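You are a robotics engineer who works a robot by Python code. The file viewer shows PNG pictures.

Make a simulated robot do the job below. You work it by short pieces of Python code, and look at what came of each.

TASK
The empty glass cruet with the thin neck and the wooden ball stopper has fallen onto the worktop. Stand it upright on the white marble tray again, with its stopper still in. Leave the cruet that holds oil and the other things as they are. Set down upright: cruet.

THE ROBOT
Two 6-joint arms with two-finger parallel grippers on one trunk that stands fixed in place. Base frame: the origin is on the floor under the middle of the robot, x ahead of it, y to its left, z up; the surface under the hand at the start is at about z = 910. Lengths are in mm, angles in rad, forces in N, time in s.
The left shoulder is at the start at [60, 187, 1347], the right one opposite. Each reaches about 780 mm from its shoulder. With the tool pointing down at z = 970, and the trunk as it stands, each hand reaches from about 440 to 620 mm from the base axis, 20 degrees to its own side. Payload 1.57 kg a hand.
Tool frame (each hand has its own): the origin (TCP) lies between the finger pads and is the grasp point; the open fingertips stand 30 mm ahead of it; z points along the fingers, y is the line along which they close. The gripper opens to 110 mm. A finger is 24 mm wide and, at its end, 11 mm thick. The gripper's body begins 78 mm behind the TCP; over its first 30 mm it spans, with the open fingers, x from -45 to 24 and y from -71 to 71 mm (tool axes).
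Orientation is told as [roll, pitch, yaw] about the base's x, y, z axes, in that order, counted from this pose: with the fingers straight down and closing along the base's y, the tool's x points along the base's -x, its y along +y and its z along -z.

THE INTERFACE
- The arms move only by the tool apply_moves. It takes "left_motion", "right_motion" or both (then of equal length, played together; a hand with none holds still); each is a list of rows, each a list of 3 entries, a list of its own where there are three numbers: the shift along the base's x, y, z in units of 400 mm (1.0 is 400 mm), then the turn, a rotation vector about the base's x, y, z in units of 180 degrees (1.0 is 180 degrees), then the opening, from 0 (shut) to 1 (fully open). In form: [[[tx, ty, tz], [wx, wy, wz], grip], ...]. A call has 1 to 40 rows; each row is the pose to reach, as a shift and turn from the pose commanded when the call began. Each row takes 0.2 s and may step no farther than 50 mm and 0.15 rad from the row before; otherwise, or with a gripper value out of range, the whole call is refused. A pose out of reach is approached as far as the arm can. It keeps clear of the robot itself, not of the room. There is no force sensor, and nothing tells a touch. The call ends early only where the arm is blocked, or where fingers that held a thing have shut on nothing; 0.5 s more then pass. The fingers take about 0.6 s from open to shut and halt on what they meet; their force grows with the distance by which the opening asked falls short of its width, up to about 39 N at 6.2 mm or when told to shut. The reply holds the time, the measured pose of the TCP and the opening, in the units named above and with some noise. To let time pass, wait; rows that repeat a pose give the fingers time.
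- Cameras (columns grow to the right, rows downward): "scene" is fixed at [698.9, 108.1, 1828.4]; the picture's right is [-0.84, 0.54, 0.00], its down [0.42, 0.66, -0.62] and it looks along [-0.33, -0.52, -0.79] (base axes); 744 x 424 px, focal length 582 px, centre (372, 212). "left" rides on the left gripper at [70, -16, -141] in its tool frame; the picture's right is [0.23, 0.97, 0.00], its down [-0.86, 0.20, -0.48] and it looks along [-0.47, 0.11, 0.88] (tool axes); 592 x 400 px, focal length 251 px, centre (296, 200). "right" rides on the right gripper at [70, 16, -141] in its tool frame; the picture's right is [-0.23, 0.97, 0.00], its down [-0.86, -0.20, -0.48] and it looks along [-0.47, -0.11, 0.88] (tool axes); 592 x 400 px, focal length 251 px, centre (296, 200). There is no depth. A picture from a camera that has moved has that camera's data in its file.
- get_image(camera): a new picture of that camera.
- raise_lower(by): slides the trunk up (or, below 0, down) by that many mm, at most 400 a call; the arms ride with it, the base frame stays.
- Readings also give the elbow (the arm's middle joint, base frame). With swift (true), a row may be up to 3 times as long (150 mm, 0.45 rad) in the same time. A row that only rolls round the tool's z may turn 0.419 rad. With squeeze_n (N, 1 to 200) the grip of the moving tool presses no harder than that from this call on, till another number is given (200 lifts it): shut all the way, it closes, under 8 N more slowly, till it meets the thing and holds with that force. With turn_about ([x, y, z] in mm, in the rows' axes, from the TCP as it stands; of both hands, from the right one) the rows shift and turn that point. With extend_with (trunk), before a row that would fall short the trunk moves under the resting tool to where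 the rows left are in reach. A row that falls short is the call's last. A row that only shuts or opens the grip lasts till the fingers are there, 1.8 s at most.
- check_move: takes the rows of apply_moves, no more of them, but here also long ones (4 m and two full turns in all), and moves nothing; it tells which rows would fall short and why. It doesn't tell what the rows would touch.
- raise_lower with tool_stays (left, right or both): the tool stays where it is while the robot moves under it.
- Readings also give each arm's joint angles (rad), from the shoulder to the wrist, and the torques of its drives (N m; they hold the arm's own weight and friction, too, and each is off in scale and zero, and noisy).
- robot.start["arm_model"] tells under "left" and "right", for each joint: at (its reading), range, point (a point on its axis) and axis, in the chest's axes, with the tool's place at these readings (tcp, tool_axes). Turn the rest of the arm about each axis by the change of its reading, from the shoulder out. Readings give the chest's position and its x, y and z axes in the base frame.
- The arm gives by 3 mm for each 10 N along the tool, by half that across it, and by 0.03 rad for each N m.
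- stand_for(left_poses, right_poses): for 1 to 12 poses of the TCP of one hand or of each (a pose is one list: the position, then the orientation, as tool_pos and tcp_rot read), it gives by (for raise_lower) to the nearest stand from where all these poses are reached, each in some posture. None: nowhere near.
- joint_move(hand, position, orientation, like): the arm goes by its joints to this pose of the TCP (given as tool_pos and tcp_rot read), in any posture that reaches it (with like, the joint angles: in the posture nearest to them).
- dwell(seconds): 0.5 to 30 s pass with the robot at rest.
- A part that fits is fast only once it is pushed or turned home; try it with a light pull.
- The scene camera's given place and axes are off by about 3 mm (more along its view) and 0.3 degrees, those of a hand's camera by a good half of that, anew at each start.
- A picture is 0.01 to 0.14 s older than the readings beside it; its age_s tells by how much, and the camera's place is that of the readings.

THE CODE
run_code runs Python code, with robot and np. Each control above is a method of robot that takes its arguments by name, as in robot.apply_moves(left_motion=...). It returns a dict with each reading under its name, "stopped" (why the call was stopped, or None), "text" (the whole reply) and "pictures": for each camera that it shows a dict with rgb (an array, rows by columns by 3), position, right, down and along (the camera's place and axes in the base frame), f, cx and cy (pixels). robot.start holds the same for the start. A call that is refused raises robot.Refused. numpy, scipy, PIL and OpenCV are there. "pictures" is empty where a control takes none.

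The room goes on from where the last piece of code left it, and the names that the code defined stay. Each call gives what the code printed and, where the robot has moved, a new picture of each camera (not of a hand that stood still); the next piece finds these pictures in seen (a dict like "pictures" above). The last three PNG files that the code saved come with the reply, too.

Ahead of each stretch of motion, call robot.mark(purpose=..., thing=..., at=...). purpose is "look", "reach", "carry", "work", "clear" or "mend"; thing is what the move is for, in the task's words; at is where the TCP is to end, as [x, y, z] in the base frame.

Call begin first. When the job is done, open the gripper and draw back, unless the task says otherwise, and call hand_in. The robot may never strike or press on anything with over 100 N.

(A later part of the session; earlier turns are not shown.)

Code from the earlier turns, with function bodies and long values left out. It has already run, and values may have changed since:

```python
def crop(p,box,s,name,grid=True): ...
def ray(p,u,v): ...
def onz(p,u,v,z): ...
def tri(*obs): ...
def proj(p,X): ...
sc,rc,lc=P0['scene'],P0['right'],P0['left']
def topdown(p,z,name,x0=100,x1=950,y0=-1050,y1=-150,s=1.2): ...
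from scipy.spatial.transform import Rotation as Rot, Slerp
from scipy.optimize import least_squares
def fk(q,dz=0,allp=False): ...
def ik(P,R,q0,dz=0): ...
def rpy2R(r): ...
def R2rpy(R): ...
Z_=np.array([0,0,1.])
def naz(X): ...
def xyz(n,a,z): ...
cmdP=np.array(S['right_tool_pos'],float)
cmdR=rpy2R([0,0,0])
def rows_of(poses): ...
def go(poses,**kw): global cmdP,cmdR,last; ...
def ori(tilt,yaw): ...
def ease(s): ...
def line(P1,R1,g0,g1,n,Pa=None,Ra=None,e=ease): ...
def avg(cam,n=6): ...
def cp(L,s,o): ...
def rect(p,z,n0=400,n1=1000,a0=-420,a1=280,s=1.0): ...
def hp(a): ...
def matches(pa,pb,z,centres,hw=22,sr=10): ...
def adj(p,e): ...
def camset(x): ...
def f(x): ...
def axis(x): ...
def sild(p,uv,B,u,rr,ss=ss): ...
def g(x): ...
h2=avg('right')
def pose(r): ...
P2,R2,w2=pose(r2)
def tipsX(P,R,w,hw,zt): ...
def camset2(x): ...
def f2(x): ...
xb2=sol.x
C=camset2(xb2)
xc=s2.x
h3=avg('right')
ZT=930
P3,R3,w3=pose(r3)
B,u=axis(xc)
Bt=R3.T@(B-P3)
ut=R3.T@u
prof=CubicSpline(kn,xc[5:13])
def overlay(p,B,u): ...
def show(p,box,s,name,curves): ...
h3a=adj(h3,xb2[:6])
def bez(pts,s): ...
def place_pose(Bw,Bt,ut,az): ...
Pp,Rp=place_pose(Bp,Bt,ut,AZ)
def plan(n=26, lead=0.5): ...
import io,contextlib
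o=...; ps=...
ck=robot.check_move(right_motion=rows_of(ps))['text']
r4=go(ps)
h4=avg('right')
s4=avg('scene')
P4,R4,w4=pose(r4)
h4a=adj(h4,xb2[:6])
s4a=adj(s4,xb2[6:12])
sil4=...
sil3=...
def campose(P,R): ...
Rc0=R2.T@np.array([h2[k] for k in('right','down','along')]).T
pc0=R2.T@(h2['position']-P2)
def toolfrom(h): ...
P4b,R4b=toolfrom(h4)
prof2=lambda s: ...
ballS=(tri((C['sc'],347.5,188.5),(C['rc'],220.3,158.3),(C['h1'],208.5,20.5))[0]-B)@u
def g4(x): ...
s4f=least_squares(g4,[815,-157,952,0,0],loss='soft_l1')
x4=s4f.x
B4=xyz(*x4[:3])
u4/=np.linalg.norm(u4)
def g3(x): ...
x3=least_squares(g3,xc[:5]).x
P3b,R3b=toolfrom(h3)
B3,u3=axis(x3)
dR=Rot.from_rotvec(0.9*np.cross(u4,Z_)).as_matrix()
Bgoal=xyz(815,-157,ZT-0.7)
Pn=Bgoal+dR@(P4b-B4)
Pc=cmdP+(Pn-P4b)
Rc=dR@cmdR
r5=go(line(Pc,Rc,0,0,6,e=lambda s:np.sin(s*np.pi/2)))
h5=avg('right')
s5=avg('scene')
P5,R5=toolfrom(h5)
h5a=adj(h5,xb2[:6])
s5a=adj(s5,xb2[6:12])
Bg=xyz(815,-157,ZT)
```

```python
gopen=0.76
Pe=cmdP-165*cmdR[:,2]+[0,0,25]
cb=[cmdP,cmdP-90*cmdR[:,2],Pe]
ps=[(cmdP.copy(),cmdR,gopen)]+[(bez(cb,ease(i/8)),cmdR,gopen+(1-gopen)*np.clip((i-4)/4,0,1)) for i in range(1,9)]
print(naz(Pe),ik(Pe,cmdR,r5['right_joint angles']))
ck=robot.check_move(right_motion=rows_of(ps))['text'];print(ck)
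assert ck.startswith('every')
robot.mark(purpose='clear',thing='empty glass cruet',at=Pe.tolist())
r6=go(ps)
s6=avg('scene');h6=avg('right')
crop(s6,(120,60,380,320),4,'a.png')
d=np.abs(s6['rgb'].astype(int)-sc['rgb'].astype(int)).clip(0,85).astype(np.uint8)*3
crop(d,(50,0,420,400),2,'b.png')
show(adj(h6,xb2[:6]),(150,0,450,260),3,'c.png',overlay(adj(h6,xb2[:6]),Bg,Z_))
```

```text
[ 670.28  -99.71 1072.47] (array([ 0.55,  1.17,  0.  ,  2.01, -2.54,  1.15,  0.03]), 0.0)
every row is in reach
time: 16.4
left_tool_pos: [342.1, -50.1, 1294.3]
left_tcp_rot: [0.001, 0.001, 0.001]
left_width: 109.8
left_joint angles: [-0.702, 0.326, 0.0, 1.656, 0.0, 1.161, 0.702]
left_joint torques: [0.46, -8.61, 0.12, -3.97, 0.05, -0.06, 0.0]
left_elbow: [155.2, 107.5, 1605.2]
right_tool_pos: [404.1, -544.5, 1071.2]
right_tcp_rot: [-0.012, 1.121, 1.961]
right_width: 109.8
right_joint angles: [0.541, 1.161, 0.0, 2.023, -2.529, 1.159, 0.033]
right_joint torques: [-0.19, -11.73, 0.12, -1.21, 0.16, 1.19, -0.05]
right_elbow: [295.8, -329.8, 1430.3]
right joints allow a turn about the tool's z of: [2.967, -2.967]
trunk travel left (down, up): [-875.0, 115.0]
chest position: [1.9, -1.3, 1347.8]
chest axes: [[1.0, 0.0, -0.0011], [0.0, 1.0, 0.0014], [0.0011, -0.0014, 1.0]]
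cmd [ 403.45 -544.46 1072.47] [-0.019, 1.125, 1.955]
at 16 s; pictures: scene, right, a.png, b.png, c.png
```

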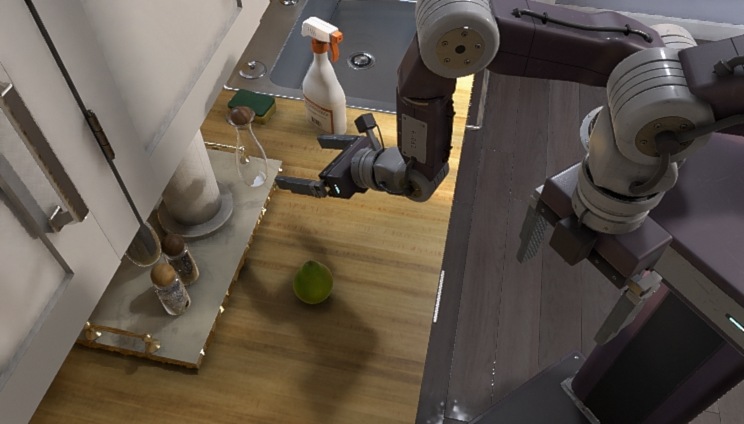

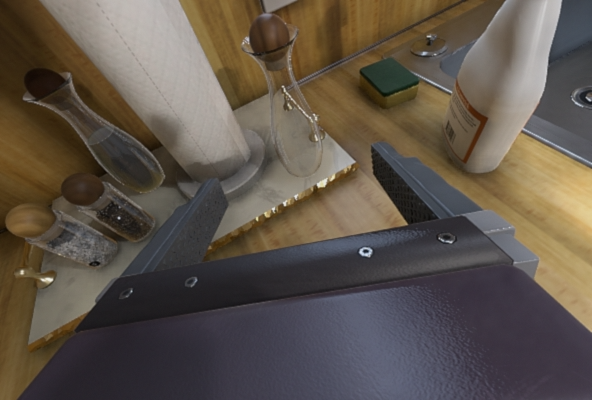

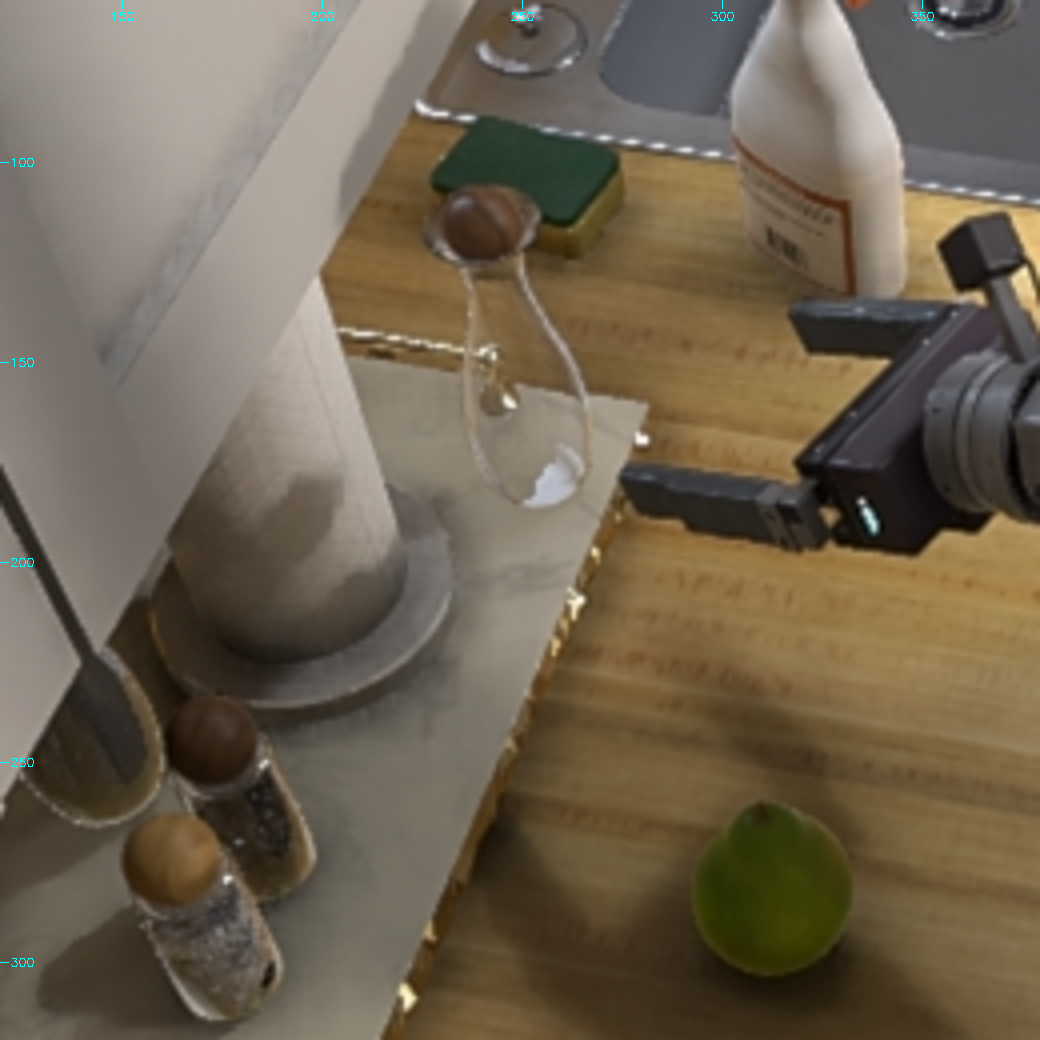

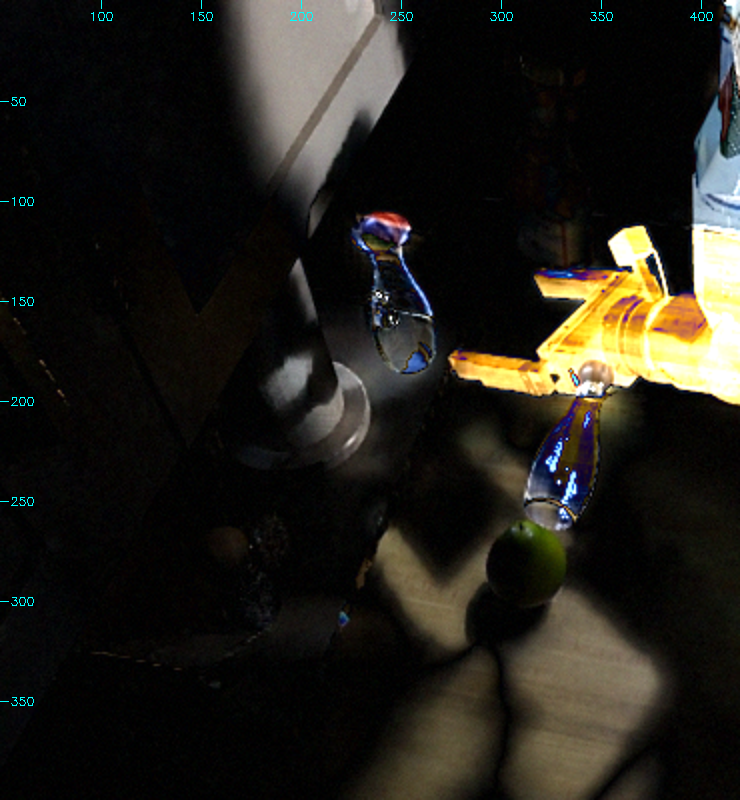

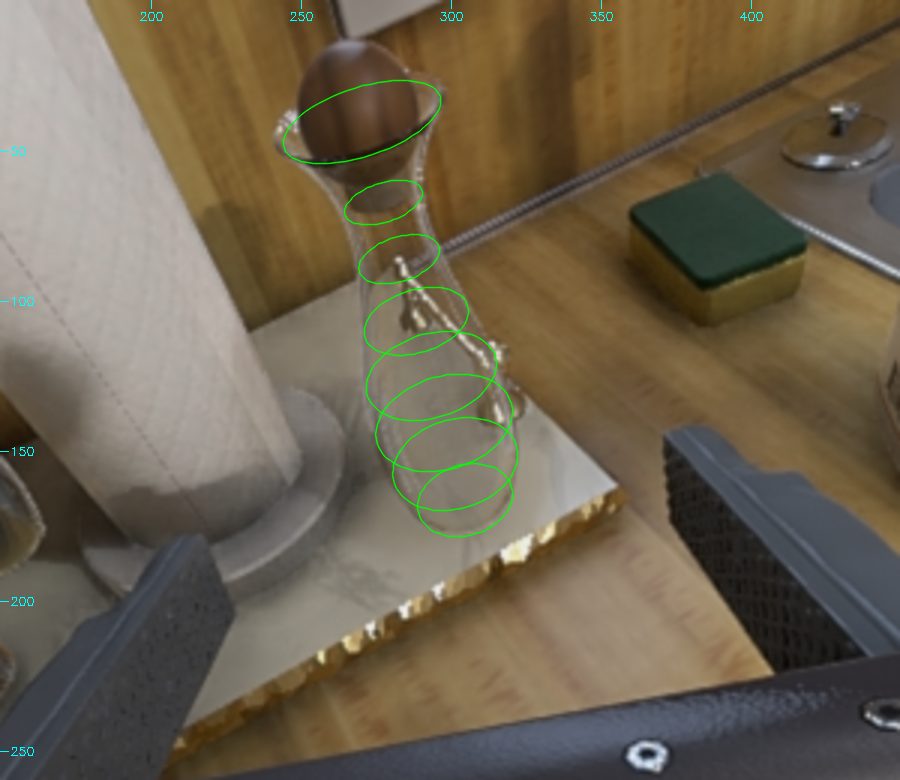

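Request:
hand_in()

```text
Handed in.
```

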